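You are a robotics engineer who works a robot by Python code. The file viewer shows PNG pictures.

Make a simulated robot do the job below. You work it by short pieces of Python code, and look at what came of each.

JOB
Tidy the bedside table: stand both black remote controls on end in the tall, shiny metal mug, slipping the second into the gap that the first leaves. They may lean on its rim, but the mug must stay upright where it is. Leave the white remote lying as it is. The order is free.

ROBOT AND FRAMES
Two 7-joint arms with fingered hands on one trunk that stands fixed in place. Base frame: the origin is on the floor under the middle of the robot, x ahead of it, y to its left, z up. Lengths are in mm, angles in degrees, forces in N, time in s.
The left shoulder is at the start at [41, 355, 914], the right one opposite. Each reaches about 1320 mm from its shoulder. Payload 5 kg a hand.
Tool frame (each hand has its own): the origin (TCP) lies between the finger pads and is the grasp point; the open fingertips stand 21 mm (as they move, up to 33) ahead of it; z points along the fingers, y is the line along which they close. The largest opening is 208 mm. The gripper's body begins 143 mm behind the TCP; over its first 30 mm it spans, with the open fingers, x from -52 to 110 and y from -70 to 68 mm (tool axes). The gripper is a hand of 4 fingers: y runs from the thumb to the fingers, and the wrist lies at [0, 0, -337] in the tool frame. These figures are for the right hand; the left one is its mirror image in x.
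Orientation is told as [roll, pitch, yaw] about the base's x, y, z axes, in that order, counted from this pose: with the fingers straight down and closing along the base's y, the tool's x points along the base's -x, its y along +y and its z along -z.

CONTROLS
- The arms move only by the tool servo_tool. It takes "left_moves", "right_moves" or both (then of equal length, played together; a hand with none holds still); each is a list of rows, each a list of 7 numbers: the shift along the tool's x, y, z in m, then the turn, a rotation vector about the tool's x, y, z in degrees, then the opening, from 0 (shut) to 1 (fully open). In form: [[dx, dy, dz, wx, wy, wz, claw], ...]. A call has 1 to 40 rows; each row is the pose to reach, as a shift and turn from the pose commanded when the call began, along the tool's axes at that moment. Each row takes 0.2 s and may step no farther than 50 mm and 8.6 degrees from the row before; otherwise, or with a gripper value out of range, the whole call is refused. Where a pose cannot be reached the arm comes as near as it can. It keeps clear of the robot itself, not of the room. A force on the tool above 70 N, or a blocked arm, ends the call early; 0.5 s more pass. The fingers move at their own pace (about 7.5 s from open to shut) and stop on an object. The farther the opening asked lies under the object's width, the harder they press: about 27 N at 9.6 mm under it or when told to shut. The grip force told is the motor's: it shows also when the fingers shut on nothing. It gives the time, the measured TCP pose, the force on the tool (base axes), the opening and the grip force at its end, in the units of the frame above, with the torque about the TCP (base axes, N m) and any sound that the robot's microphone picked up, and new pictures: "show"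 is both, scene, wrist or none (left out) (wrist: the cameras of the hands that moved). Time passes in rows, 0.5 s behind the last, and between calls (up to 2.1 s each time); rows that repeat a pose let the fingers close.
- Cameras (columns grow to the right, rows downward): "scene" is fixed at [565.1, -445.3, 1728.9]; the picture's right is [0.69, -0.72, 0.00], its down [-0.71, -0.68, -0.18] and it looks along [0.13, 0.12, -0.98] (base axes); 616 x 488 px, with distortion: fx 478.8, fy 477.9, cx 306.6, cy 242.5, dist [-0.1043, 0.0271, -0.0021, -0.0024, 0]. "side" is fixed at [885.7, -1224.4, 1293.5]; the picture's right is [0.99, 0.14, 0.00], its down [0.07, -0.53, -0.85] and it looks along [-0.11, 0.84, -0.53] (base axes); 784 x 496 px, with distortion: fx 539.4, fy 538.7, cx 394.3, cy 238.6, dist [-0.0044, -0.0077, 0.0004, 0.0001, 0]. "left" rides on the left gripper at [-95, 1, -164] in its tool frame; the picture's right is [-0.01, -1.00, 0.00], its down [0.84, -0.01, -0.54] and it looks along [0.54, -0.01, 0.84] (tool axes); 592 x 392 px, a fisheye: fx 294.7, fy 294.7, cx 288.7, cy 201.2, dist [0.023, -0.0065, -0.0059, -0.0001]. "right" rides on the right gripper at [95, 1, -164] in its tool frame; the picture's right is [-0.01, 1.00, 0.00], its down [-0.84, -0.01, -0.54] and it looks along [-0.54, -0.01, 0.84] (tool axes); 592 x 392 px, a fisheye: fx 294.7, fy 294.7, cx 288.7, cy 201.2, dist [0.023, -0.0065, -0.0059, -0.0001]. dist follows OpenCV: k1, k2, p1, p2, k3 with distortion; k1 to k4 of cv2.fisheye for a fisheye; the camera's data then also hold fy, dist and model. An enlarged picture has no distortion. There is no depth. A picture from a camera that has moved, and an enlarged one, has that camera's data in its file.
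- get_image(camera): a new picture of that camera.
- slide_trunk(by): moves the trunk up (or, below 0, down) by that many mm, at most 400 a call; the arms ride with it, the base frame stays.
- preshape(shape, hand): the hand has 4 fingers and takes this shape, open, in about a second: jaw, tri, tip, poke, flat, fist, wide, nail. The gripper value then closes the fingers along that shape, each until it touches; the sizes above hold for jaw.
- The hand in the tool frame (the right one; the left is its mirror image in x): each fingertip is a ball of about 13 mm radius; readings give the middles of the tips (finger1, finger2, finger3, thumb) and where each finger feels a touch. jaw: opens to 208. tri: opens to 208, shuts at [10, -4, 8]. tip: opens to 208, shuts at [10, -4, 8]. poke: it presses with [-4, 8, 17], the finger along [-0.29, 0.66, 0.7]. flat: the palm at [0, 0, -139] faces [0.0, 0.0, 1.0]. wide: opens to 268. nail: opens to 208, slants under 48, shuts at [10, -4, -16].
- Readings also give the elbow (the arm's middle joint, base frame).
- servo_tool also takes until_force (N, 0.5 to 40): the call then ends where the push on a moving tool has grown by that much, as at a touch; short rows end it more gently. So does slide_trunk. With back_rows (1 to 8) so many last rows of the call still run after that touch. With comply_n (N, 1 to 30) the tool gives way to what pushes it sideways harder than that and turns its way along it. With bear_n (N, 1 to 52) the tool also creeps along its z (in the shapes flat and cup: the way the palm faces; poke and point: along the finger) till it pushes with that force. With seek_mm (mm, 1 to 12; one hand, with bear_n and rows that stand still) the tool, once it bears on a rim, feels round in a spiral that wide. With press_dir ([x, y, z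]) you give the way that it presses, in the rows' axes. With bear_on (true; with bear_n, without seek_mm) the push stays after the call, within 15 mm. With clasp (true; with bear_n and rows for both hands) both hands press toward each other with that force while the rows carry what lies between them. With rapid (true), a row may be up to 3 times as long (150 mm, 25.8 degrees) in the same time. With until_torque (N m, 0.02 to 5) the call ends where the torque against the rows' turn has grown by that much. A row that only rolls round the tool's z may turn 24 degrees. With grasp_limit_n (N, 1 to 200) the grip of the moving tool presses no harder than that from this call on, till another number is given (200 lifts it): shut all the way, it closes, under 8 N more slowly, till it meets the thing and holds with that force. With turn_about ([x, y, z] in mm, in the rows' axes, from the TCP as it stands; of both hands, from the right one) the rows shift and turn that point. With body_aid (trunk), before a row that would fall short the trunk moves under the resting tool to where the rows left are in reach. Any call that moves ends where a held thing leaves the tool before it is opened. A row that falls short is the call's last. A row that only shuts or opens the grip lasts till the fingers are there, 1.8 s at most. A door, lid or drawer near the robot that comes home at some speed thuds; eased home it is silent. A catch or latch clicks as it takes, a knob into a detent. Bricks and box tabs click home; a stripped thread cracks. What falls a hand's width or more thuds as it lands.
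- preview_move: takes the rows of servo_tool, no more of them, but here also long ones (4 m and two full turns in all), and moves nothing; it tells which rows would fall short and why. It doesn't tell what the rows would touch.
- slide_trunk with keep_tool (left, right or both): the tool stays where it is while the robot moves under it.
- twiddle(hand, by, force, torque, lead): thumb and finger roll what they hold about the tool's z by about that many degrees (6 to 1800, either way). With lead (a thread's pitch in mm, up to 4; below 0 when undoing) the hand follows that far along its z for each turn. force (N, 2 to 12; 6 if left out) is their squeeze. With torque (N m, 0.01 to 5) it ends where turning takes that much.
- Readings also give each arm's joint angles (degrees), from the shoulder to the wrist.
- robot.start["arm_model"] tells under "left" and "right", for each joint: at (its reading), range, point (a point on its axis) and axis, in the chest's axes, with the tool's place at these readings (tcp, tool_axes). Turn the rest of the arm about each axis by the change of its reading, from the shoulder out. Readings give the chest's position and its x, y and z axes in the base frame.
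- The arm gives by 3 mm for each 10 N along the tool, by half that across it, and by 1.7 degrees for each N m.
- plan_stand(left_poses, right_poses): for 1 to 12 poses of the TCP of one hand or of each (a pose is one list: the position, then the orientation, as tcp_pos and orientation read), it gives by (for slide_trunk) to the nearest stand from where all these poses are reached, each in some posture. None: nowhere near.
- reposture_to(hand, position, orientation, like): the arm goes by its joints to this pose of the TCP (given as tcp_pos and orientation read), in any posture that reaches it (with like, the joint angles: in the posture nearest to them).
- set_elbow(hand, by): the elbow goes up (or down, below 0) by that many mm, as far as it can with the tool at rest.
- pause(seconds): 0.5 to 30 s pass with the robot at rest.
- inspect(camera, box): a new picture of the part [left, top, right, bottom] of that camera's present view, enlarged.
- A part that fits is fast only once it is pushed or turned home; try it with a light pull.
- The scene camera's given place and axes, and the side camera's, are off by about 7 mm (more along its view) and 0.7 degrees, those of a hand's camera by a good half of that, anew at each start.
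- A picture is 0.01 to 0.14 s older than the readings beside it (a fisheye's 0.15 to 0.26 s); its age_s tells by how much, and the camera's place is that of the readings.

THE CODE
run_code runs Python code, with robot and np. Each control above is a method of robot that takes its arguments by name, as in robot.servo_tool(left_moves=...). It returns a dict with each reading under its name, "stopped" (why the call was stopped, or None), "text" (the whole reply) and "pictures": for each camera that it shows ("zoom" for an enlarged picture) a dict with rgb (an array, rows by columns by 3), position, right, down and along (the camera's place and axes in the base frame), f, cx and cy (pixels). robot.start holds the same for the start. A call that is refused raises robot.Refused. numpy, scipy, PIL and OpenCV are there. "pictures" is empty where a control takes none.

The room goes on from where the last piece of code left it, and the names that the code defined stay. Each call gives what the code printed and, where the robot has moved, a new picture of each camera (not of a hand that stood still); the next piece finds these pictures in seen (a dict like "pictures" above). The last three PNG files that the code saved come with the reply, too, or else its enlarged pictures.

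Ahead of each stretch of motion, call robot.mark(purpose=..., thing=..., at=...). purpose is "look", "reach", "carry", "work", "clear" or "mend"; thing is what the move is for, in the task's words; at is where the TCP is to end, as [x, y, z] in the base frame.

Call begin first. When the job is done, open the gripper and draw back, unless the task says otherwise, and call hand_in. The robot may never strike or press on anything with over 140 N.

Request:
begin()

```text
The code runs in /workdir/runs/start0.
clock: 0.0
left_tcp_pos: [457.7, -92.3, 1029.9]
left_orientation: [0.1, 0.0, -29.9]
left_ft_force: [-0.2, 0.6, -0.2]
left_ft_torque: [0.0, -0.02, -0.03]
left_finger_gap: 207.9
left_gripper_force: 0.1
left_shape: jaw
left_fingertips: [[-29.5, 116.6, 7.3], [28.7, 117.2, 8.2], [29.5, -116.7, 7.9], [-29.2, -116.5, 7.8]]
left_joint angles: [144.8, 5.5, -93.1, 87.2, 139.6, -94.3, 142.3]
left_elbow: [369.8, 365.6, 1304.6]
right_tcp_pos: [616.2, -702.4, 852.3]
right_orientation: [0.0, 0.0, -30.0]
right_ft_force: [0.9, 0.7, 0.9]
right_ft_torque: [-0.02, -0.01, 0.0]
right_finger_gap: 208.0
right_gripper_force: 0.1
right_shape: jaw
right_fingertips: [[29.0, 116.4, 9.9], [-28.9, 116.3, 9.2], [-28.0, -116.6, 9.8], [29.4, -116.8, 7.4]]
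right_joint angles: [-6.7, 135.9, 2.1, 93.6, -44.9, 77.3, 124.1]
right_elbow: [148.8, -709.0, 1265.8]
trunk travel left (down, up): [-293.0, 328.0]
chest position: [21.5, -1.0, 916.2]
chest axes: [[0.9964, 0.0, -0.0845], [0.0, 1.0, 0.0], [0.0845, 0.0, 0.9964]]
at 0 s; pictures: scene, right, left, side
```

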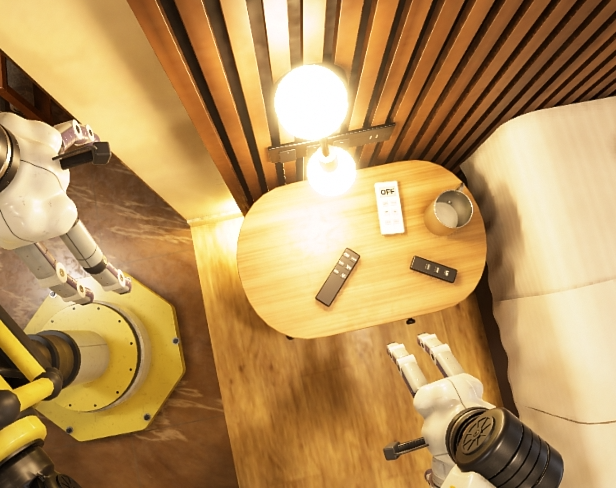

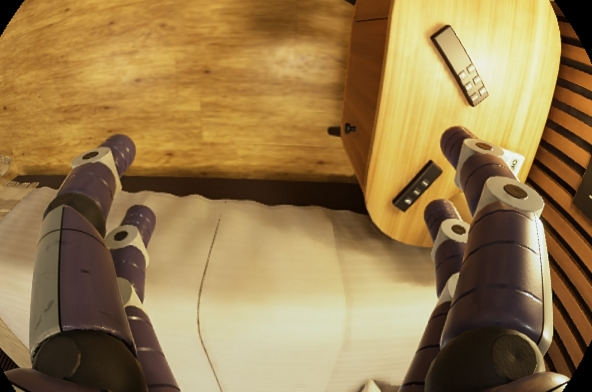

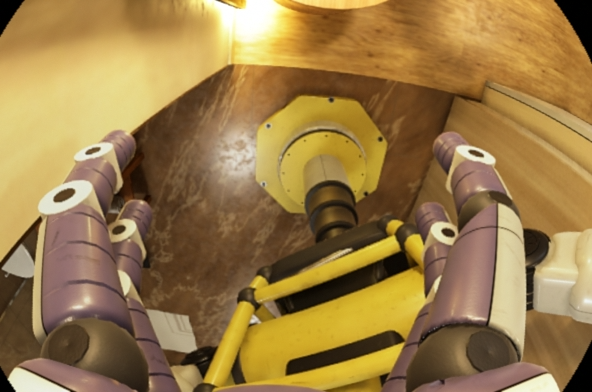

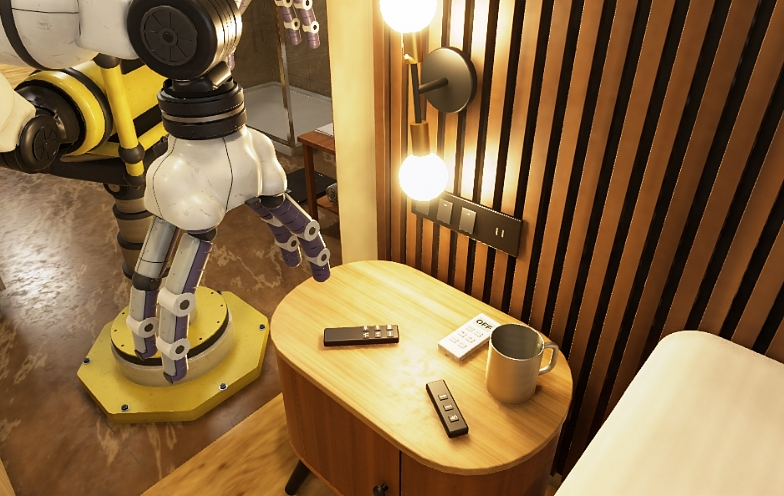

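```python
import numpy as np, cv2, json
from PIL import Image
print(robot.start.keys())
print(robot.start['arm_model'])
for k,v in robot.start['pictures'].items():
    print(k,{a:(b if a!='rgb' else b.shape) for a,b in v.items()})
z1=robot.inspect(camera='scene',box=[300,160,500,320])
z2=robot.inspect(camera='side',box=[310,290,580,460])
for z in (z1,z2):
    print({a:(b if a!='rgb' else b.shape) for a,b in z['pictures']['zoom'].items()})
```

```text
dict_keys(['stopped', 'text', 'clock', 'left_tcp_pos', 'left_orientation', 'left_ft_force', 'left_ft_torque', 'left_finger_gap', 'left_gripper_force', 'left_shape', 'left_fingertips', 'left_joint angles', 'left_elbow', 'right_tcp_pos', 'right_orientation', 'right_ft_force', 'right_ft_torque', 'right_finger_gap', 'right_gripper_force', 'right_shape', 'right_fingertips', 'right_joint angles', 'right_elbow', 'trunk travel left (down, up)', 'chest position', 'chest axes', 'pictures', 'arm_model'])
{'left': {'at': [144.82, 5.52, -93.09, 87.19, 139.58, -94.34, 142.31], 'range': [[-66.0, 170.0], [-23.0, 147.0], [-147.0, 147.0], [2.0, 144.0], [-164.0, 164.0], [-115.0, 115.0], [-172.0, 172.0]], 'point': [[20.0, 268.6, 0.0], [20.0, 355.3, 0.0], [107.7, 370.0, 124.4], [316.0, 367.4, 416.4], [356.3, 224.0, 459.6], [397.0, -92.0, 487.5], [401.7, -92.0, 432.7]], 'axis': [[0.0, -1.0, 0.0], [-0.8173, 0.0, 0.5762], [-0.5735, -0.0962, -0.8135], [0.8132, 0.0537, -0.5796], [-0.1275, 0.988, -0.0873], [-0.9873, -0.1348, -0.084], [-0.0849, 0.0004, 0.9964]], 'slides': [False, False, False, False, False, False, False], 'tcp': [425.7, -92.1, 151.6], 'tool_axes': [[-0.8634, 0.4991, -0.0738], [0.4974, 0.8665, 0.042], [0.0849, -0.0004, -0.9964]]}, 'right': {'at': [-6.71, 135.86, 2.11, 93.59, -44.94, 77.34, 124.09], 'range': [[-66.0, 170.0], [-23.0, 147.0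], [-147.0, 147.0], [2.0, 144.0], [-164.0, 164.0], [-115.0, 115.0], [-172.0, 172.0]], 'point': [[20.0, -268.6, 0.0], [20.0, -355.3, 0.0], [32.8, -461.8, 109.0], [99.7, -709.3, 359.8], [253.9, -724.5, 365.6], [570.1, -702.1, 322.2], [574.7, -702.1, 267.4]], 'axis': [[0.0, -1.0, 0.0], [-0.9932, 0.0, 0.1168], [0.0838, -0.6964, 0.7127], [0.0448, 0.7172, 0.6955], [0.9883, 0.0699, -0.1358], [-0.0714, 0.9974, -0.0062], [0.0849, -0.0001, -0.9964]], 'slides': [False, False, False, False, False, False, False], 'tcp': [598.7, -702.2, -13.8], 'tool_axes': [[-0.8631, 0.4996, -0.0736], [0.4978, 0.8663, 0.0423], [0.0849, -0.0001, -0.9964]]}}
scene {'position': array([ 565.1, -445.3, 1728.9]), 'right': array([ 0.6936, -0.7203,  0.    ]), 'down': array([-0.7088, -0.6825, -0.1782]), 'along': array([ 0.1283,  0.1236, -0.984 ]), 'f': 478.8, 'cx': 306.6, 'cy': 242.5, 'fy': 477.9, 'dist': array([-0.1043,  0.0271, -0.0021, -0.0024,  0.    ]), 'model': 'radial', 'age_s': 0.08, 'rgb': (488, 616, 3)}
right {'position': array([ 535.6, -651.4, 1016.2]), 'right': array([5.123e-01, 8.589e-01, 1.000e-04]), 'down': array([ 0.7239, -0.4319,  0.538 ]), 'along': array([ 0.4621, -0.2755, -0.8429]), 'f': 294.7, 'cx': 288.7, 'cy': 201.2, 'fy': 294.7, 'dist': array([ 0.023 , -0.0065, -0.0059, -0.0001]), 'model': 'fisheye', 'age_s': 0.223, 'rgb': (392, 592, 3)}
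left {'position': array([ 541.1, -138.3, 1193.9]), 'right': array([-4.863e-01, -8.738e-01, -6.000e-04]), 'down': array([-0.7374,  0.4099,  0.5369]), 'along': array([-0.4689,  0.2615, -0.8437]), 'f': 294.7, 'cx': 288.7, 'cy': 201.2, 'fy': 294.7, 'dist': array([ 0.023 , -0.0065, -0.0059, -0.0001]), 'model': 'fisheye', 'age_s': 0.209, 'rgb': (392, 592, 3)}
side {'position': array([  885.7, -1224.4,  1293.5]), 'right': array([0.9908, 0.1354, 0.    ]), 'down': array([ 0.0717, -0.525 , -0.8481]), 'along': array([-0.1148,  0.8403, -0.5299]), 'f': 539.4, 'cx': 394.3, 'cy': 238.6, 'fy': 538.7, 'dist': array([-0.0044, -0.0077,  0.0004,  0.0001,  0.    ]), 'model': 'radial', 'age_s': 0.095, 'rgb': (496, 784, 3)}
{'position': array([ 565.1, -445.3, 1728.9]), 'right': array([ 0.6936, -0.7203,  0.    ]), 'down': array([-0.7088, -0.6825, -0.1782]), 'along': array([ 0.1283,  0.1236, -0.984 ]), 'f': 1425.1, 'cx': 23.0, 'cy': 250.6, 'age_s': 0.08, 'rgb': (488, 616, 3)}
{'position': array([  885.7, -1224.4,  1293.5]), 'right': array([0.9908, 0.1354, 0.    ]), 'down': array([ 0.0717, -0.525 , -0.8481]), 'along': array([-0.1148,  0.8403, -0.5299]), 'f': 1564.3, 'cx': 244.7, 'cy': -146.0, 'age_s': 0.095, 'rgb': (501, 784, 3)}
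at 0 s; pictures: 002_zoom.png, 003_zoom.png
```

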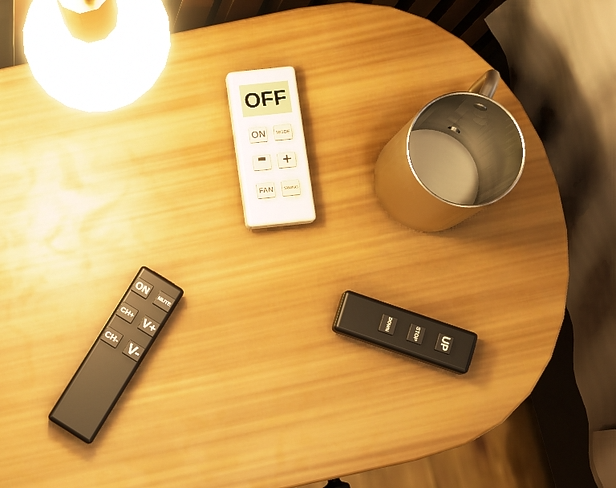

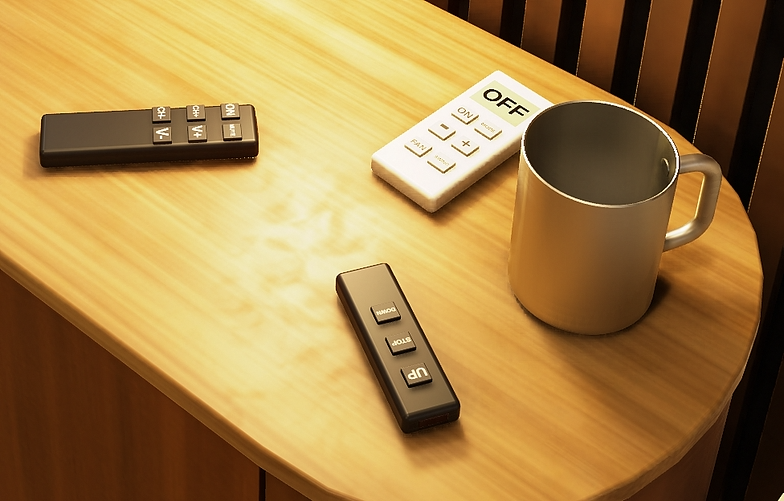

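```python
Z={}
def zoom(name,cam,box):
    z=robot.inspect(camera=cam,box=box)['pictures']['zoom']; Z[name]=z
    Image.fromarray(z['rgb']).save(name+'.png'); return z
Z['s0']=z1['pictures']['zoom'];Z['d0']=z2['pictures']['zoom']
zoom('sA','scene',[290,237,390,317])
zoom('dA','side',[300,295,430,377])
zoom('rA','right',[400,15,550,115])
```

```text
at 0 s; pictures: sA.png, dA.png, rA.png
```

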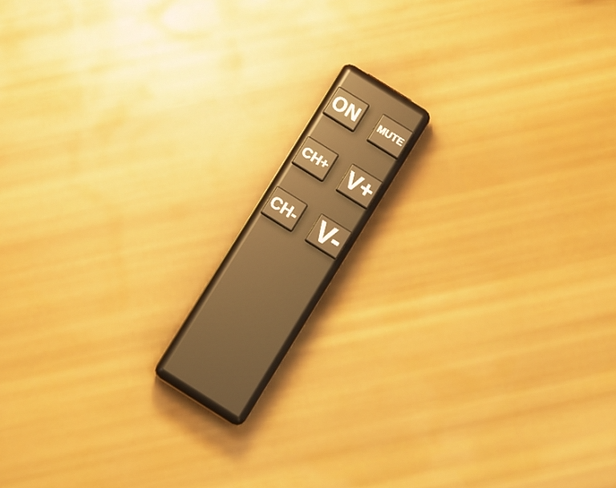

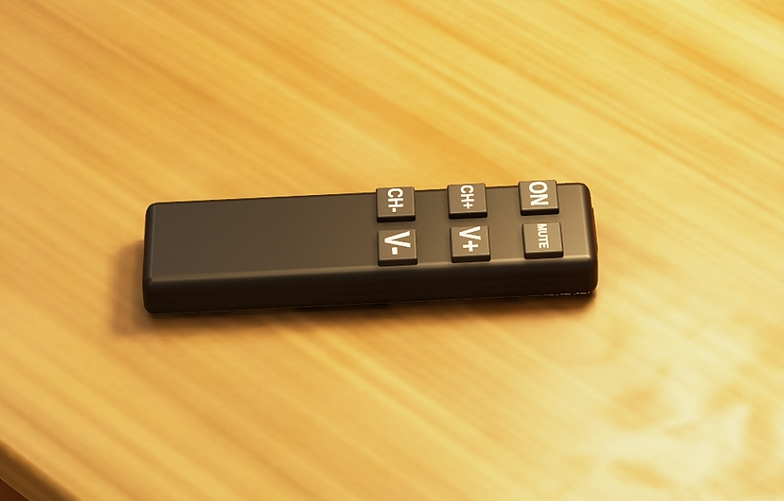

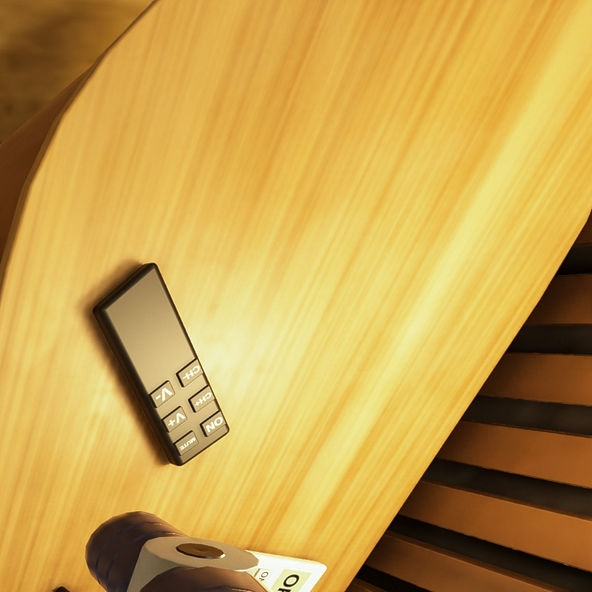

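```python
zoom('sB','scene',[385,230,485,310])
zoom('dB','side',[385,367,515,449])
zoom('rB','right',[365,150,470,220])
```

```text
at 0 s; pictures: sB.png, dB.png, rB.png
```

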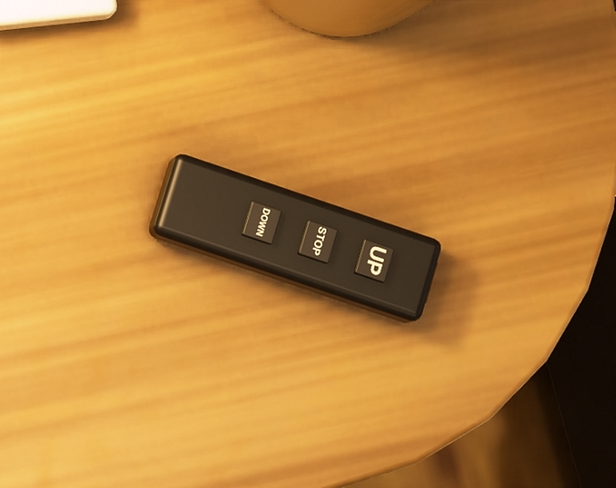

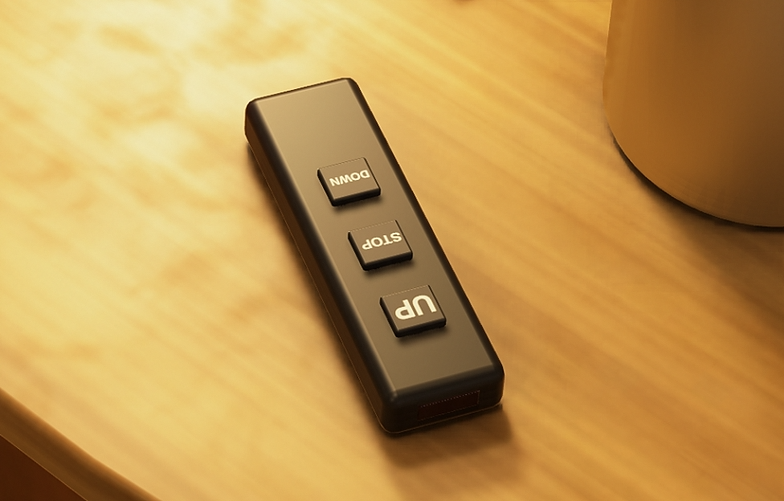

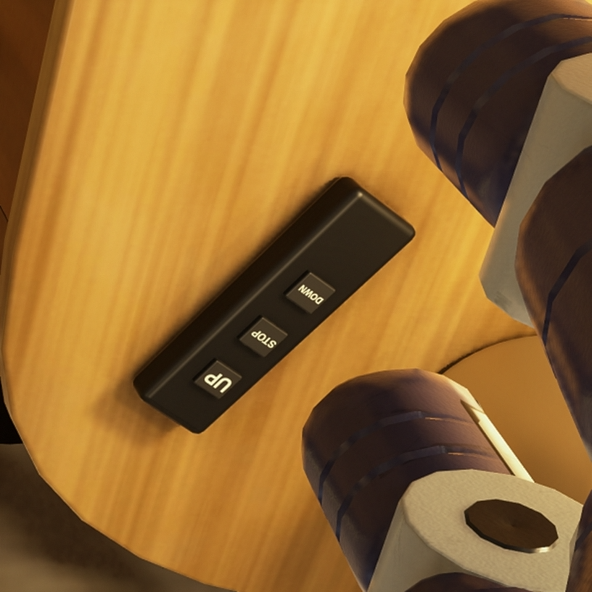

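```python
zoom('sM','scene',[400,170,500,250])
zoom('dM','side',[450,315,595,410])
```

```text
at 0 s; pictures: sM.png, dM.png
```

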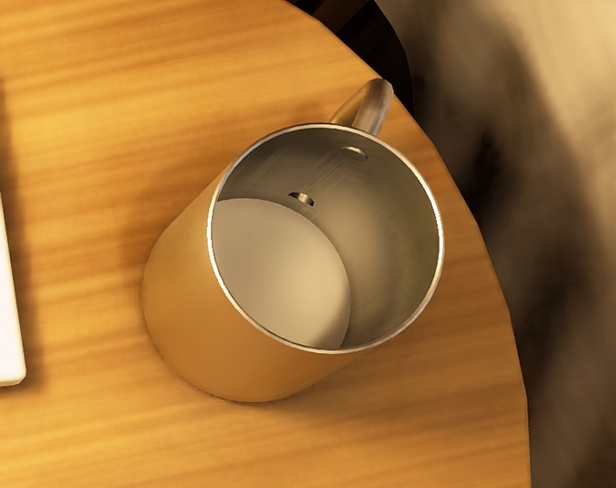

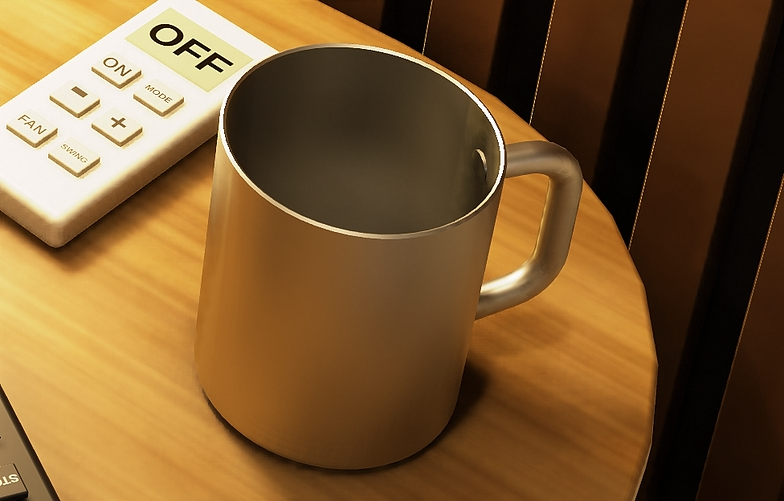

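```python
from scipy.spatial.transform import Rotation as Rot
from scipy.optimize import least_squares
np.set_printoptions(precision=2,suppress=True,linewidth=160)
def camR(c): return np.array([c['right'],c['down'],c['along']],float).T
def ray(c,u,v):
    if 'dist' in c and c.get('model') is not None:
        K=np.array([[c['f'],0,c['cx']],[0,c.get('fy',c['f']),c['cy']],[0,0,1.]])
        p=np.array([[[u,v]]],float)
        if c['model']=='fisheye': q=cv2.fisheye.undistortPoints(p,K,np.array(c['dist'],float))[0,0]
        else: q=cv2.undistortPoints(p,K,np.array(c['dist'],float))[0,0]
    else: q=[(u-c['cx'])/c['f'],(v-c['cy'])/c['f']]
    d=camR(c)@np.array([q[0],q[1],1.]); return np.array(c['position'],float),d/np.linalg.norm(d)
def proj(c,P):
    P=np.atleast_2d(np.array(P,float)); X=(P-c['position'])@camR(c)
    if 'dist' in c and c.get('model') is not None:
        K=np.array([[c['f'],0,c['cx']],[0,c.get('fy',c['f']),c['cy']],[0,0,1.]])
        if c['model']=='fisheye': return cv2.fisheye.projectPoints(X[None].copy(),np.zeros(3),np.zeros(3),K,np.array(c['dist'],float))[0][0]
        return cv2.projectPoints(X,np.zeros(3),np.zeros(3),K,np.array(c['dist'],float))[0][:,0]
    return np.c_[c['f']*X[:,0]/X[:,2]+c['cx'],c['f']*X[:,1]/X[:,2]+c['cy']]
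def tri(obs):
    A=np.zeros((3,3));b=np.zeros(3);rs=[ray(c,*p) for c,p in obs]
    for o,d in rs:
        M=np.eye(3)-np.outer(d,d);A+=M;b+=M@o
    P=np.linalg.solve(A,b)
    return P,[round(float(np.linalg.norm(np.cross(P-o,d))),1) for o,d in rs]
def onz(c,u,v,z):
    o,d=ray(c,u,v); return o+d*(z-o[2])/d[2]
F={'ON':dict(sA=(346,108),dA=(538,195),rA=(214,425)),'MUTE':dict(sA=(390,135),dA=(543,237),rA=(185,443)),
'CH+':dict(sA=(315,158),dA=(467,198),rA=(203,399)),'V+':dict(sA=(359,185),dA=(470,241),rA=(176,418)),
'CH-':dict(sA=(284,208),dA=(395,201),rA=(191,372)),'V-':dict(sA=(328,236),dA=(397,244),rA=(163,394)),
'DOWN':dict(sB=(263,222),dB=(349,179),rB=(311,294)),'STOP':dict(sB=(319,241),dB=(381,242),rB=(264,339)),'UP':dict(sB=(375,260),dB=(413,308),rB=(218,381)),
'wON':dict(s0=(258,134),dM=(116,67)),'wFAN':dict(s0=(266,190),dM=(31,125)),'wSW':dict(s0=(291,187),dM=(74,155)),'wMODE':dict(s0=(283,131),dM=(159,95))}
for k,o in F.items():
    print(k,*tri([(Z[n],p) for n,p in o.items()]), *[tri([(Z[n],p) for n,p in o.items() if n[0]!=ex])[0] for ex in 'sdr' if len(o)==3])
print(tri([(Z['sM'],(326,238)),(Z['dM'],(362,141))]))
```

```text
ON [ 763.85 -392.04  556.93] [1.0, 3.1, 2.3] [ 763.23 -394.29  559.03] [ 764.54 -391.59  559.12] [ 763.01 -391.5   554.43]
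MUTE [ 768.01 -412.5   555.72] [1.1, 2.2, 1.2] [ 767.24 -414.36  557.49] [ 769.1  -411.85  555.67] [ 767.51 -412.09  554.39]
CH+ [ 739.97 -396.74  556.63] [0.8, 2.8, 2.1] [ 739.49 -398.35  558.17] [ 740.51 -396.42  559.  ] [ 739.23 -396.47  554.52]
V+ [ 744.18 -416.95  555.93] [0.8, 2.7, 2.0] [ 743.69 -417.76  556.71] [ 744.52 -416.7   558.81] [ 743.62 -417.04  554.11]
CH- [ 716.03 -401.6   556.41] [0.9, 2.6, 1.8] [ 715.52 -402.99  557.75] [ 716.71 -401.21  558.28] [ 715.38 -401.48  554.71]
V- [ 720.49 -422.46  556.39] [0.8, 2.6, 2.1] [ 720.15 -424.01  557.95] [ 721.04 -422.12  558.7 ] [ 719.67 -422.19  554.4 ]
DOWN [ 883.34 -559.21  556.76] [0.3, 3.2, 2.9] [ 883.15 -559.5   557.08] [ 881.89 -558.4   562.63] [ 882.78 -559.57  554.11]
STOP [ 893.71 -581.14  556.88] [0.3, 3.2, 3.1] [ 893.68 -581.47  557.23] [ 891.72 -580.15  563.6 ] [ 893.1  -581.47  553.93]
UP [ 903.84 -603.07  556.69] [0.4, 3.2, 3.1] [ 903.77 -603.46  557.11] [ 901.8  -601.89  563.39] [ 903.23 -603.37  553.68]
wON [ 927.45 -372.24  554.91] [1.7, 1.7]
wFAN [ 896.06 -409.88  555.1 ] [1.7, 1.7]
wSW [ 912.75 -423.32  554.44] [1.7, 1.7]
wMODE [ 944.16 -385.77  554.61] [1.8, 1.8]
(array([1003.15, -503.26,  646.18]), [1.4, 1.4])
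at 0 s; pictures: none, as the robot has not moved
```

```python
R0=np.diag([-1.,1,-1])
def oriR(o): return Rot.from_euler('xyz',o,degrees=True).as_matrix()@R0
def Rori(R): return Rot.from_matrix(R@R0.T).as_euler('xyz',degrees=True)
st=robot.start
def tips(s,h='right'): return np.array(s[h+'_tcp_pos'])+np.array(s[h+'_fingertips'])@oriR(s[h+'_orientation']).T
zoom('dH','side',[110,170,350,400]); zoom('sH','scene',[370,320,480,410]); zoom('dL','side',[340,0,560,270])
def draw(c,name,circles=(),lines=(),scale=1):
    im=c['rgb'].copy()
    if scale!=1: im=cv2.resize(im,None,fx=scale,fy=scale,interpolation=cv2.INTER_CUBIC)
    for P,r in circles:
        p=(proj(c,P)[0]+.5)*scale-.5; rr=r*c['f']*scale/((np.array(P)-c['position'])@c['along'])
        cv2.circle(im,(int(p[0]*16),int(p[1]*16)),int(rr*16),(0,255,0),1,cv2.LINE_AA,4)
    for L in lines:
        p=(proj(c,L)+.5)*scale-.5; cv2.polylines(im,[(p*16).astype(np.int32)],False,(0,255,255),1,cv2.LINE_AA,4)
    Image.fromarray(im).save(name+'.png')
for n in ('dH','sH'): draw(Z[n],n,[(P,13) for P in tips(st)])
```

```text
at 0 s; pictures: dL.png, dH.png, sH.png
```

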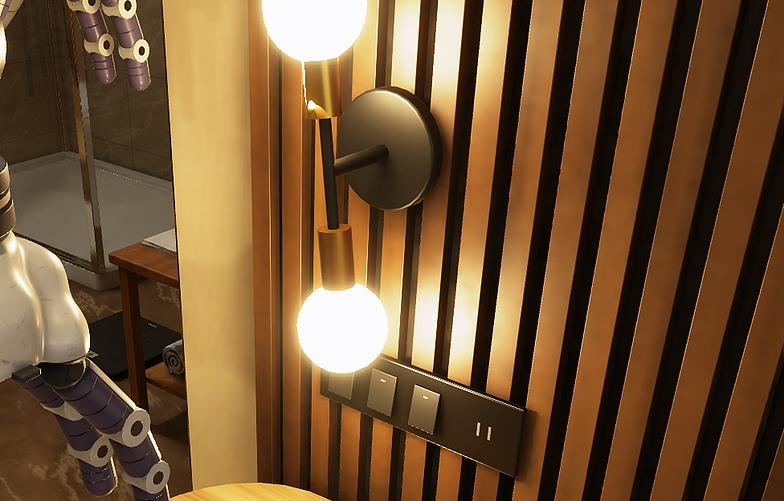

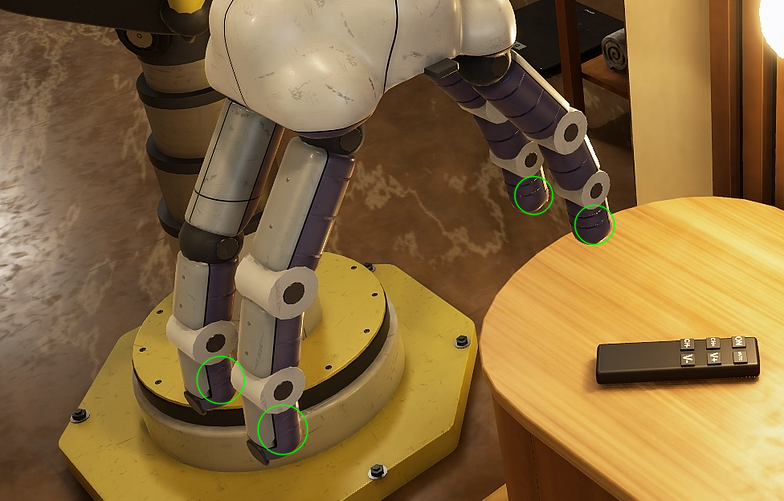

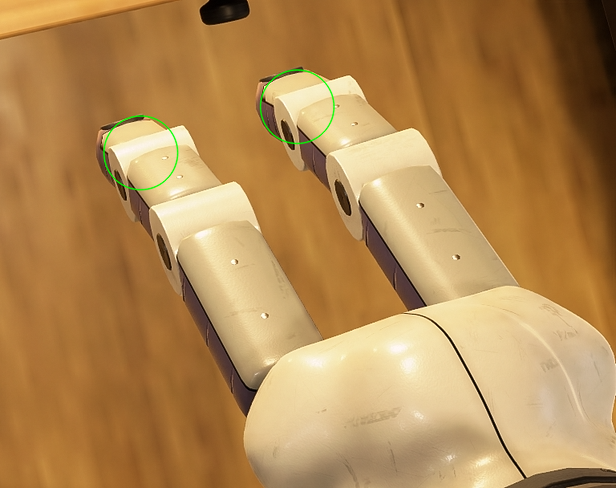

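```python
# bundle adjustment with priors
import copy
grp=lambda n:{'s':0,'d':1,'r':2}[n[0]]
def adj(c,p):
    c=dict(c);Q=Rot.from_rotvec(p[3:],degrees=True).as_matrix()
    c['position']=np.array(c['position'])+p[:3]
    for k in('right','down','along'):c[k]=Q@np.array(c[k])
    return c
F['rim']=dict(sM=(326,238.5),dM=(362,141))
names=list(F);P0=np.array([tri([(Z[n],p) for n,p in F[k].items()])[0] for k in names])
T=tips(st)
known=[('dH',T[0],(529,195)),('dH',T[1],(591,224)),('sH',T[0],(135,153)),('sH',T[1],(293,106))]
print([proj(Z[n],P) for n,P,_ in known])
def res(x):
    cp=x[:18].reshape(3,6);P=x[18:].reshape(-1,3);r=[]
    for i,k in enumerate(names):
        for n,p in F[k].items(): r+=list((proj(adj(Z[n],cp[grp(n)]),P[i])[0]-p)/(1.5 if k!='rim' else 4))
    for n,Pk,p in known: r+=list((proj(adj(Z[n],cp[grp(n)]),Pk)[0]-p)/5)
    for g,(a,b) in enumerate([(5,.45),(5,.45),(2.5,.25)]): r+=list(cp[g,:3]/a)+list(cp[g,3:]/b)
    for idx in (range(6),range(6,9),range(9,13)): r+=list((P[list(idx),2]-P[list(idx),2].mean())/.2)
    return np.array(r)
sol=least_squares(res,np.r_[np.zeros(18),P0.ravel()]);CP=sol.x[:18].reshape(3,6);PP=dict(zip(names,sol.x[18:].reshape(-1,3)))
print(CP,sol.cost);print(PP)
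cov=np.linalg.inv(sol.jac.T@sol.jac);print(np.sqrt(np.diag(cov))[18:].reshape(-1,3)[[0,7,13]])
C=lambda n:adj(Z[n],CP[grp(n)])
zr=PP['rim'][2]
for n,pts in (('sM',[(207,238),(445,238),(318,123),(333,354)]),('dM',[(218,122),(506,160),(335,44),(385,239)])):
    Q=np.array([onz(C(n),*p,zr) for p in pts]);print(n,Q,np.linalg.norm(Q[:,:2]-PP['rim'][:2],axis=1))
S=adj(st['pictures']['scene'],CP[0]);D=adj(st['pictures']['side'],CP[1])
print('bulb low',tri([(S,(331,171)),(D,(423,177))]),'bulb hi',tri([(S,(311,101)),(D,(407,4))]))
print('panel',tri([(S,(394,125)),(D,(522,221))]))
```

```text
[array([[533.35, 194.95]]), array([[594.2 , 224.45]]), array([[140.34, 152.4 ]]), array([[296.78, 106.27]])]
[[-0.04 -0.29 -0.02 -0.07 -0.04  0.24]
 [ 0.8   1.15  0.97  0.01 -0.31  0.1 ]
 [-0.35 -0.95 -0.57  0.    0.12 -0.17]] 3.4596039069048503
{'ON': array([ 765.09, -392.04,  555.41]), 'MUTE': array([ 769.53, -412.74,  555.39]), 'CH+': array([ 741.29, -396.96,  555.4 ]), 'V+': array([ 745.65, -417.55,  555.37]), 'CH-': array([ 717.41, -401.96,  555.4 ]), 'V-': array([ 721.84, -422.81,  555.39]), 'DOWN': array([ 885.14, -559.41,  555.65]), 'STOP': array([ 895.6 , -581.34,  555.66]), 'UP': array([ 905.71, -603.34,  555.65]), 'wON': array([ 929.19, -372.07,  556.31]), 'wFAN': array([ 897.94, -409.69,  556.31]), 'wSW': array([ 914.58, -423.54,  556.3 ]), 'wMODE': array([ 945.85, -385.73,  556.3 ]), 'rim': array([1004.84, -502.89,  648.1 ])}
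[[1.91 2.14 3.77]
 [2.01 1.83 3.54]
 [2.58 2.45 3.79]]
sM [[ 972.44 -469.32  648.1 ]
 [1037.41 -536.17  648.1 ]
 [1038.02 -469.8   648.1 ]
 [ 971.74 -535.18  648.1 ]] [46.66 46.57 46.87 46.24]
dM [[ 957.93 -500.47  648.1 ]
 [1051.   -505.29  648.1 ]
 [ 998.23 -455.23  648.1 ]
 [1009.62 -547.36  648.1 ]] [46.97 46.23 48.11 44.73]
bulb low (array([ 814.54, -270.4 ,  840.06]), [1.0, 1.0]) bulb hi (array([ 776.77, -247.05, 1149.65]), [3.1, 3.1])
panel (array([1011.05, -280.09,  762.26]), [1.4, 1.4])
at 0 s; pictures: none, as the robot has not moved
```

```python
zt=552
QA=np.array([onz(C('sA'),*p,zt-2) for p in [(346,62),(432,113),(240,427),(153,375)]]);print(QA,QA.mean(0),[np.linalg.norm(QA[i]-QA[i-1]) for i in range(4)])
QB=np.array([onz(C('sB'),*p,zt-2) for p in [(177,152),(443,241),(419,322),(153,233)]]);print(QB,QB.mean(0),[np.linalg.norm(QB[i]-QB[i-1]) for i in range(4)])
aA=PP['ON']+PP['MUTE']-PP['CH-']-PP['V-'];aA=np.degrees(np.arctan2(aA[1],aA[0]))
aB=PP['UP']-PP['DOWN'];aB=np.degrees(np.arctan2(aB[1],aB[0]));print(aA,aB)
def boxl(c,R,L,W,H):
    s=np.array([[1,1],[1,-1],[-1,-1],[-1,1],[1,1]])*[L/2,W/2]
    top=np.c_[s,np.full(5,H/2)]@R.T+c;bot=np.c_[s,np.full(5,-H/2)]@R.T+c
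    return [top,bot]+[np.array([top[i],bot[i]]) for i in range(4)]
Rz=lambda a:Rot.from_euler('z',a,degrees=True).as_matrix()
def circ(c,r): 
    t=np.linspace(0,2*np.pi,73);return np.c_[c[0]+r*np.cos(t),c[1]+r*np.sin(t),np.full(73,c[2])]
ztab=535
bA=boxl(np.r_[QA.mean(0)[:2],(zt+ztab)/2],Rz(aA),153,41,zt-ztab);bB=boxl(np.r_[QB.mean(0)[:2],(zt+ztab)/2],Rz(aB),118,35,zt-ztab)
M=PP['rim']
draw(C('dA'),'o1',lines=bA,scale=1.5);draw(C('dB'),'o2',lines=bB,scale=1.5);draw(C('dM'),'o3',lines=[circ(M,46.5),circ(np.r_[M[:2],ztab],46.5)],scale=1.5)
```

```text
[[ 779.99 -378.5   550.  ]
 [ 789.17 -418.56  550.  ]
 [ 641.18 -450.44  550.  ]
 [ 631.73 -410.68  550.  ]] [ 710.52 -414.55  550.  ] [np.float64(151.71320364899088), np.float64(41.097984300946706), np.float64(151.38525226521543), np.float64(40.86728106366579)]
[[ 883.67 -514.75  550.  ]
 [ 932.83 -619.    550.  ]
 [ 900.42 -633.97  550.  ]
 [ 851.34 -530.33  550.  ]] [ 892.07 -574.51  550.  ] [np.float64(35.88656489320853), np.float64(115.26046699719886), np.float64(35.691896120185795), np.float64(114.67556265139234)]
11.83676855906891 -64.9036637763031
at 0 s; pictures: o1.png, o2.png, o3.png
```

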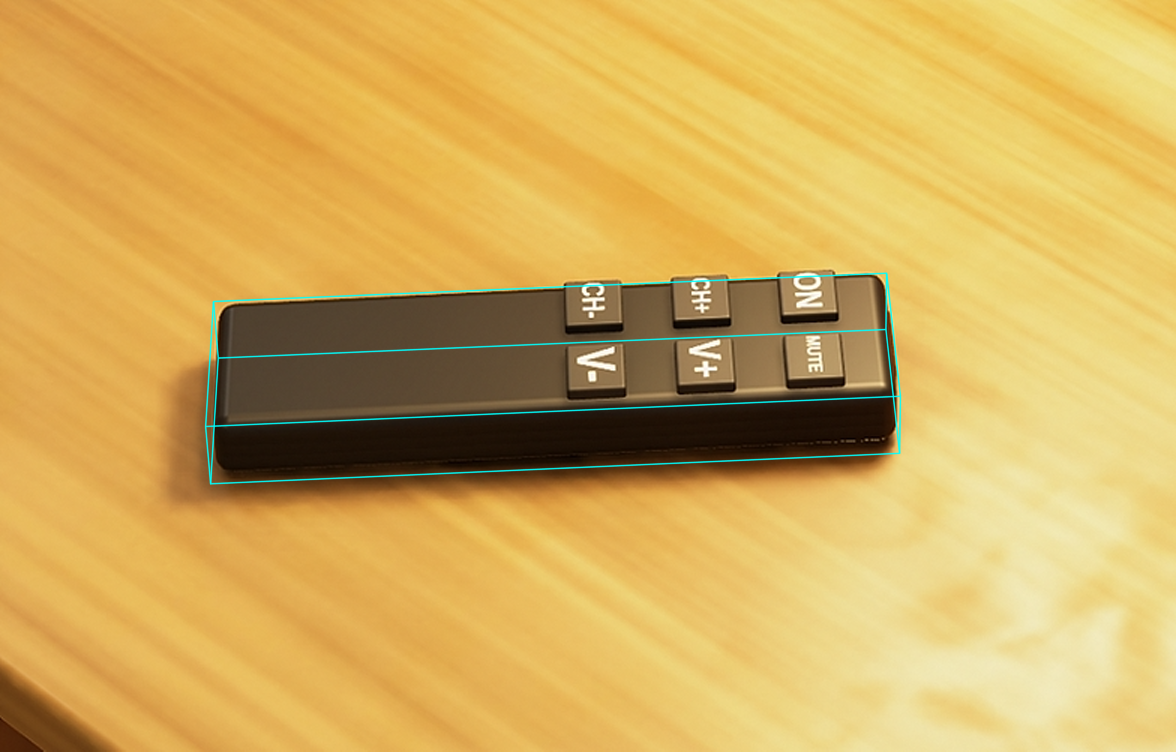

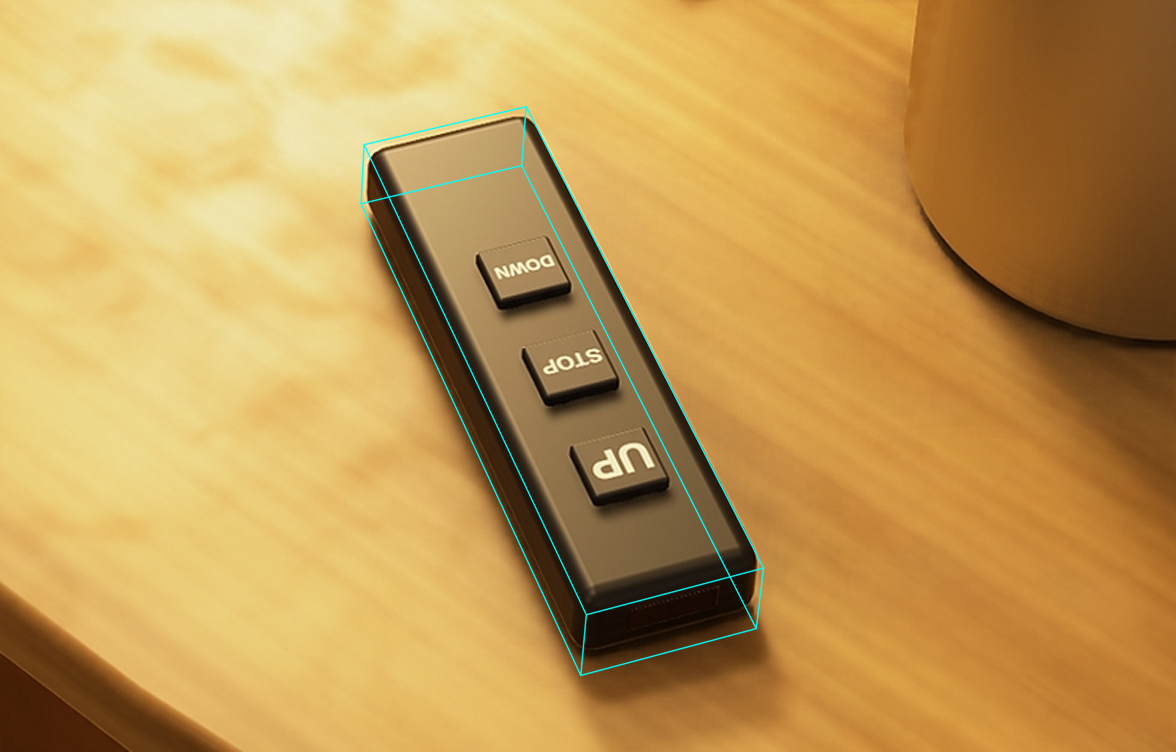

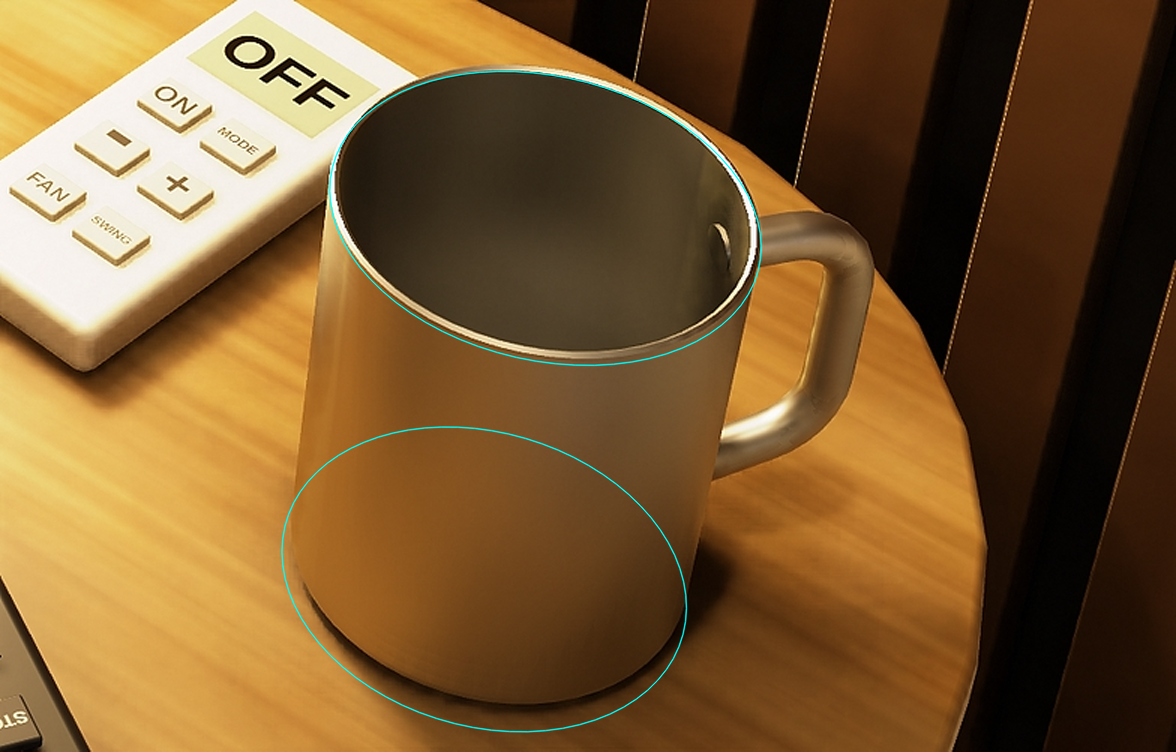

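```python
def rect(c,z,x0,x1,y0,y1,s=.5):
    X,Y=np.meshgrid(np.arange(x0,x1,s),np.arange(y0,y1,s));p=proj(c,np.c_[X.ravel(),Y.ravel(),np.full(X.size,z)]).astype(np.float32)
    g=np.log(c['rgb'][...,1].astype(np.float32)+10)
    im=cv2.remap(g,p[:,0].reshape(X.shape),p[:,1].reshape(X.shape),cv2.INTER_LINEAR)
    return cv2.GaussianBlur(im,(0,0),1.2)-cv2.GaussianBlur(im,(0,0),8)
for a,b,reg in (('sA','dA',(720,790,-510,-465)),('sB','dB',(810,845,-600,-550)),('sB','dB',(940,985,-610,-570)),('s0','d0',(790,850,-480,-400))):
    zs=np.arange(526,546,.5);cc=[np.corrcoef(rect(C(a),z,*reg).ravel(),rect(C(b),z,*reg).ravel())[0,1] for z in zs];print(a,b,zs[np.argmax(cc)],max(cc))
# rim fit
def fitc(obs,x0):
    f=lambda x:np.array([np.linalg.norm(onz(c,*p,x[2])[:2]-x[:2])-x[3] for c,p in obs]);s=least_squares(f,x0);return s.x,s.fun
print(fitc([(C('sM'),p) for p in [(207,238),(445,238),(318,123),(333,354)]]+[(C('dM'),p) for p in [(218,122),(506,160),(335,44),(385,238)]],[1005,-503,648,46]))
for z in (536,540,544,548):
    Q=np.array([onz(C('sM'),*p,z) for p in [(218,201),(245,198),(290,209),(325,238),(345,275),(351,305),(341,345)]]);print(z,np.linalg.norm(Q[:,:2]-[1004.3,-502.8],axis=1))
for z in (536,540):
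    Q=np.array([onz(C('sM'),*p,z) for p in [(143,300),(160,355),(200,391),(250,402),(290,393)]]);print('outer',z,np.linalg.norm(Q[:,:2]-[1004.3,-502.8],axis=1))
    Q=np.array([onz(C('dM'),*p,z) for p in [(205,395),(260,448),(345,470),(420,448)]]);print('outer',z,np.linalg.norm(Q[:,:2]-[1004.3,-502.8],axis=1))
Rr=adj(st['pictures']['right'],CP[2])
print('bed corner',tri([(S,(503,124)),(D,(668,336))]))
print('bed seam',tri([(S,(530,409)),(Rr,(219,220))]))
zoom('sW','scene',[400,60,616,400]);zoom('dW','side',[480,250,784,496])
```

```text
sA dA 537.0 0.9174984378461707
sB dB 537.0 0.6432208226497165
sB dB 537.5 0.9516214043889034
s0 d0 538.0 0.46324152920066913
(array([1004.38, -502.57,  649.53,   46.42]), array([ 0.09,  0.17,  0.13,  0.02,  0.19,  0.04, -0.33, -0.31]))
536 [46.54 46.97 47.21 46.28 45.52 45.55 44.17]
540 [45.74 45.85 45.71 44.64 43.99 44.26 43.36]
544 [44.97 44.76 44.21 43.   42.48 42.99 42.6 ]
548 [44.25 43.69 42.72 41.36 40.97 41.74 41.87]
outer 536 [43.91 43.91 43.82 43.12 42.82]
outer 536 [42.07 40.32 40.13 41.81]
outer 540 [44.91 45.24 45.05 43.91 43.07]
outer 540 [43.74 43.67 43.58 43.62]
bed corner (array([1264.72, -451.46,  646.28]), [5.4, 5.4])
bed seam (array([  837.81, -1058.35,   375.16]), [0.8, 0.8])
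at 0 s; pictures: sW.png, dW.png
```

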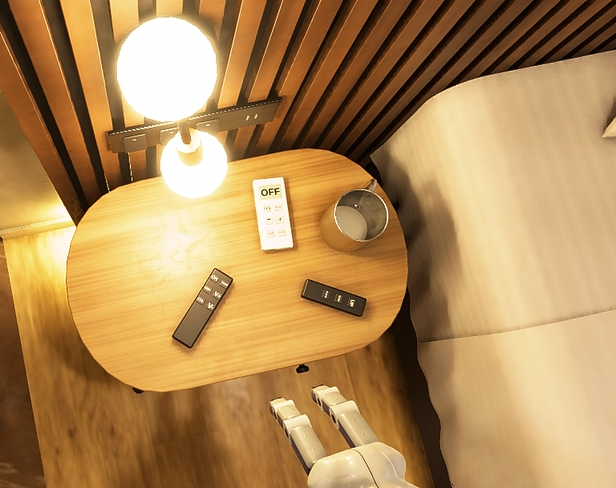

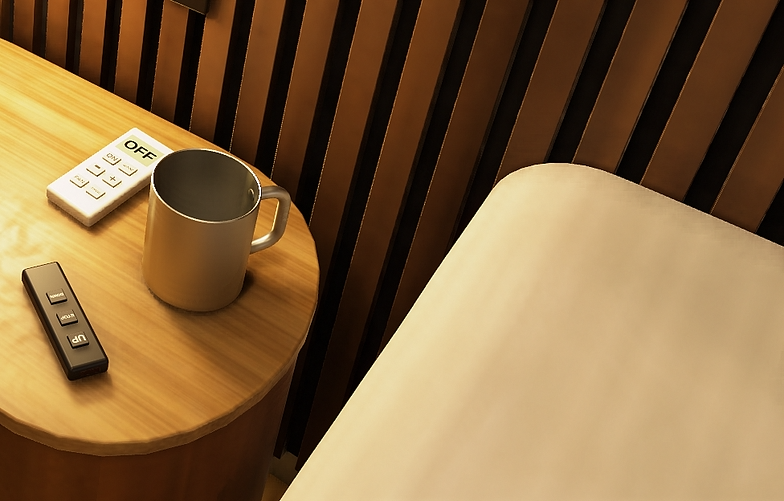

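```python
ztab=537.;MUG=np.array([1004.4,-502.6]);ZRIM=649.5;ZFL=542.
cA=np.r_[QA.mean(0)[:2],ztab];cB=np.r_[QB.mean(0)[:2],ztab];LA,WA,LB,WB=151.,41.,115.,35.8
am={k:np.array(v,float) for k,v in st['arm_model']['right'].items()}
def fk(q,s=None):
    s=s or st
    R=np.eye(3);t=np.zeros(3);pts=[]
    for i in range(7):
        a=am['axis'][i]/np.linalg.norm(am['axis'][i]);p=am['point'][i];pts.append(R@p+t)
        Q=cv2.Rodrigues(a*np.radians(q[i]-am['at'][i]))[0];t=t+R@(p-Q@p);R=R@Q
    Cx=np.array(s['chest axes']).T;cp=np.array(s['chest position'])
    return Cx@(R@am['tcp']+t)+cp,Cx@R@am['tool_axes'].T,np.array(pts)@Cx.T+cp
print(fk(am['at']))
def ik(p,R,q0,s=None,w=.02):
    def f(q):
        a,B,_=fk(q,s);return np.r_[a-p,300*Rot.from_matrix(B@R.T).as_rotvec(),w*(q-q0)]
    lo,hi=am['range'][:,0]+2,am['range'][:,1]-2
    r=least_squares(f,np.clip(q0,lo+.01,hi-.01),bounds=(lo,hi),max_nfev=80);return r.x,np.linalg.norm(r.fun[:6])
UP=np.array([0,0,1.]);hd=lambda a:np.array([np.cos(np.radians(a)),np.sin(np.radians(a)),0])
def toolR(u,n,al,sg=1):
    a=np.radians(al);z=-np.cos(a)*n+np.sin(a)*u;x=-sg*(np.sin(a)*n+np.cos(a)*u);return np.c_[x,np.cross(z,x),z]
q0=am['at']
for nm,c,L,ang,zp in (('Anear',cA,LA,aA,678),('Afar',cA,LA,aA+180,678),('Bnear',cB,LB,aB,665),('Bfar',cB,LB,aB+180,665)):
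  for al in (10,25,40):
    for sg in (1,-1):
        u=hd(ang);q,e=ik(c-u*(L/2-13)+UP*21,toolR(u,UP,al,sg),q0)
        out=f'{nm} al{al} sg{sg} pick {np.round(q)} e{e:.0f}'
        for nd in (-125,-165):
            q2,e2=ik(np.r_[MUG,zp],toolR(-UP,hd(nd),al,sg),q);out+=f' | {nd} {np.round(q2)} e{e2:.0f}'
        print(out)
```

```text
(array([ 616.88, -703.2 ,  851.86]), array([[-0.87,  0.5 ,  0.  ],
       [ 0.5 ,  0.87, -0.  ],
       [-0.  ,  0.  , -1.  ]]), array([[  41.43, -269.6 ,  914.51],
       [  41.43, -356.3 ,  914.51],
       [  63.39, -462.8 , 1022.04],
       [ 151.24, -710.3 , 1266.28],
       [ 305.38, -725.5 , 1259.03],
       [ 616.77, -703.1 , 1189.07],
       [ 616.73, -703.1 , 1134.08]]))
Anear al10 sg1 pick [-33. 144.  15. 120. -72.  35. 129.] e0 | -125 [-64. 145.   5.  61.  73.  68. 139.] e12 | -165 [-64. 118.  52.  96.  22. -11. 170.] e72
Anear al10 sg-1 pick [-34. 142.  17. 120. 106. -37. 131.] e0 | -125 [-64. 115.  54.  85. 162. -30. 170.] e180 | -165 [ 43.  58. -47.  96. 162.  14. 170.] e46
Anear al25 sg1 pick [ -36.  125.   23.  130. -110.   41.  153.] e0 | -125 [-64. 136.  29.  60.  29.  52. 163.] e0 | -165 [-64. 121.  50.  96.  26. -15. 170.] e3
Anear al25 sg-1 pick [-29. 145.   6. 130.  64. -21. 170.] e0 | -125 [ 83.  52. -87.  51. 162. -57. 170.] e73 | -165 [ 50.  60. -56.  96. 162.  17. 170.] e115
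Anear al40 sg1 pick [-30. 145.  -2. 138.   2. -31.  45.] e0 | -125 [-56. 145.  14.  61.  29.  51. 170.] e9 | -165 [-52. 131.  36.  90.  85. -17. 125.] e0
Anear al40 sg-1 pick [-39. 113.  22. 138.  37. -44. 170.] e0 | -125 [-64. 125.  49.  71. 162. -42. 170.] e136 | -165 [ 57.  63. -67.  96. 162.  19. 170.] e184
Afar al10 sg1 pick [-64. 145.  51.  82. 117. -77. 113.] e0 | -125 [-64. 119.  54.  83. 162. -28.  17.] e123 | -165 [-63. 124.  36.  97. 136.  30.  61.] e0
Afar al10 sg-1 pick [-64. 145.  51.  82. -63.  77. 113.] e0 | -125 [-64. 145.   5.  61.  73.  68. -41.] e12 | -165 [-63. 124.  36.  97. -44. -30.  61.] e0
Afar al25 sg1 pick [-64. 145.  51.  79. 122. -84. 110.] e54 | -125 [-64. 124.  52.  75. 162. -36.  16.] e65 | -165 [-64. 121.  50.  96.  26. -15. 170.] e3
Afar al25 sg-1 pick [-64. 145.  51.  79. -58.  84. 110.] e54 | -125 [-64. 136.  29.  60.  29.  52. -17.] e0 | -165 [-46. 139.  15.  96. -38. -20.  76.] e0
Afar al40 sg1 pick [-64. 145.  49.  77. 126. -91. 108.] e111 | -125 [-64. 132.  48.  64. 162. -47.  18.] e16 | -165 [-64. 124.  57.  90.  78. -28. 120.] e0
Afar al40 sg-1 pick [-64. 145.  49.  77. -54.  90. 108.] e111 | -125 [-64. 135.  42.  59.  -6.  50.  10.] e0 | -165 [ -64.  124.   57.   90. -102.   28.  120.] e0
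Bnear al10 sg1 pick [-59. 145.  36.  71. -59.  63. 170.] e41 | -125 [-64. 145.   4.  63.  73.  67. 138.] e17 | -165 [-53. 145.   7.  96. 134.  48.  88.] e0
Bnear al10 sg-1 pick [-59. 145.  39.  76. -69.  64.   4.] e0 | -125 [-64. 145.   4.  63.  73.  67. -42.] e17 | -165 [-64. 125.  36.  96. -45. -31.  62.] e0
Bnear al25 sg1 pick [-59. 145.  38.  73. -69.  64. 170.] e98 | -125 [-64. 137.  25.  59.  35.  53. 160.] e0 | -165 [-64. 121.  49.  95.  26. -15. 170.] e8
Bnear al25 sg-1 pick [-61. 145.  45.  85. -91.  70.  21.] e0 | -125 [-64. 137.  25.  59.  35.  53. -20.] e0 | -165 [-52. 132.  26.  96. -24. -16.  53.] e0
Bnear al40 sg1 pick [-64. 145.  47.  72. -84.  72. 170.] e152 | -125 [-57. 145.  14.  60.  28.  51. 170.] e6 | -165 [-44. 145.  14.  90.  54.  -0. 170.] e0
Bnear al40 sg-1 pick [ -64.  145.   47.   93. -109.   78.   34.] e14 | -125 [-64. 136.  39.  59.  -3.  49.   7.] e0 | -165 [ -64.  124.   55.   90. -103.   27.  122.] e0
Bfar al10 sg1 pick [-64. 145.  32.  52. -36.  70. -29.] e24 | -125 [ -64.  145.    4.   63. -107.  -67.  -42.] e17 | -165 [ -57.  133.   22.   96.  -47.  -38. -106.] e0
Bfar al10 sg-1 pick [-64. 145.  32.  52. -36.  70. 151.] e24 | -125 [-64. 145.   4.  63.  73.  67. -42.] e17 | -165 [-57. 133.  22.  96. -47. -38.  74.] e0
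Bfar al25 sg1 pick [-64. 145.  24.  48. -17.  75. -39.] e58 | -125 [ -64.  127.   47.   70.   -6.   39. -170.] e55 | -165 [-47. 143.  11.  96. -43. -23. -96.] e0
Bfar al25 sg-1 pick [-64. 145.  24.  48. -17.  75. 141.] e58 | -125 [-64. 137.  25.  59.  35.  53. -20.] e0 | -165 [-47. 143.  11.  96. -43. -23.  84.] e0
Bfar al40 sg1 pick [-64. 145.  15.  47.   0.  79. -46.] e98 | -125 [ -64.  135.   41.   60.   -7.   48. -170.] e5 | -165 [-44. 145.  14.  90. -45.  -0. -91.] e0
Bfar al40 sg-1 pick [-64. 145.  15.  47.   0.  79. 134.] e98 | -125 [-64. 136.  39.  59.  -3.  49.   7.] e0 | -165 [-44. 145.  14.  90. -45.  -0.  89.] e0
at 0 s; pictures: none, as the robot has not moved
```

```python
robot.mark(purpose='reach',thing='long black remote control',at=[710,-414,560])
s=robot.preshape(shape='tip',hand='right');print(s['text'])
zoom('dH','side',[110,120,350,400]);
```

```text
clock: 0.9
left_tcp_pos: [457.7, -92.3, 1029.9]
left_orientation: [0.1, 0.0, -29.9]
left_ft_force: [-0.2, -0.2, -0.7]
left_ft_torque: [-0.02, 0.0, 0.05]
left_finger_gap: 207.9
left_gripper_force: 0.0
left_shape: jaw
left_fingertips: [[-29.5, 116.6, 7.3], [28.7, 117.2, 8.2], [29.5, -116.7, 7.9], [-29.2, -116.5, 7.8]]
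left_joint angles: [144.8, 5.5, -93.1, 87.2, 139.6, -94.3, 142.3]
left_elbow: [369.8, 365.6, 1304.6]
right_tcp_pos: [616.3, -702.5, 852.2]
right_orientation: [0.0, 0.0, -30.0]
right_ft_force: [0.5, -0.5, 0.2]
right_ft_torque: [0.01, 0.01, 0.01]
right_finger_gap: 208.0
right_gripper_force: 0.1
right_shape: tip
right_fingertips: [[29.0, 116.4, 9.9], [-28.9, 116.3, 9.2], [-28.0, -116.6, 9.8], [29.4, -116.8, 7.4]]
right_joint angles: [-6.7, 135.9, 2.1, 93.6, -44.9, 77.3, 124.1]
right_elbow: [148.8, -709.0, 1265.8]
trunk travel left (down, up): [-293.0, 328.0]
chest position: [21.5, -1.0, 916.2]
chest axes: [[0.9964, 0.0, -0.0845], [0.0, 1.0, 0.0], [0.0845, 0.0, 0.9964]]
at 1 s; pictures: scene, side, dH.png
```

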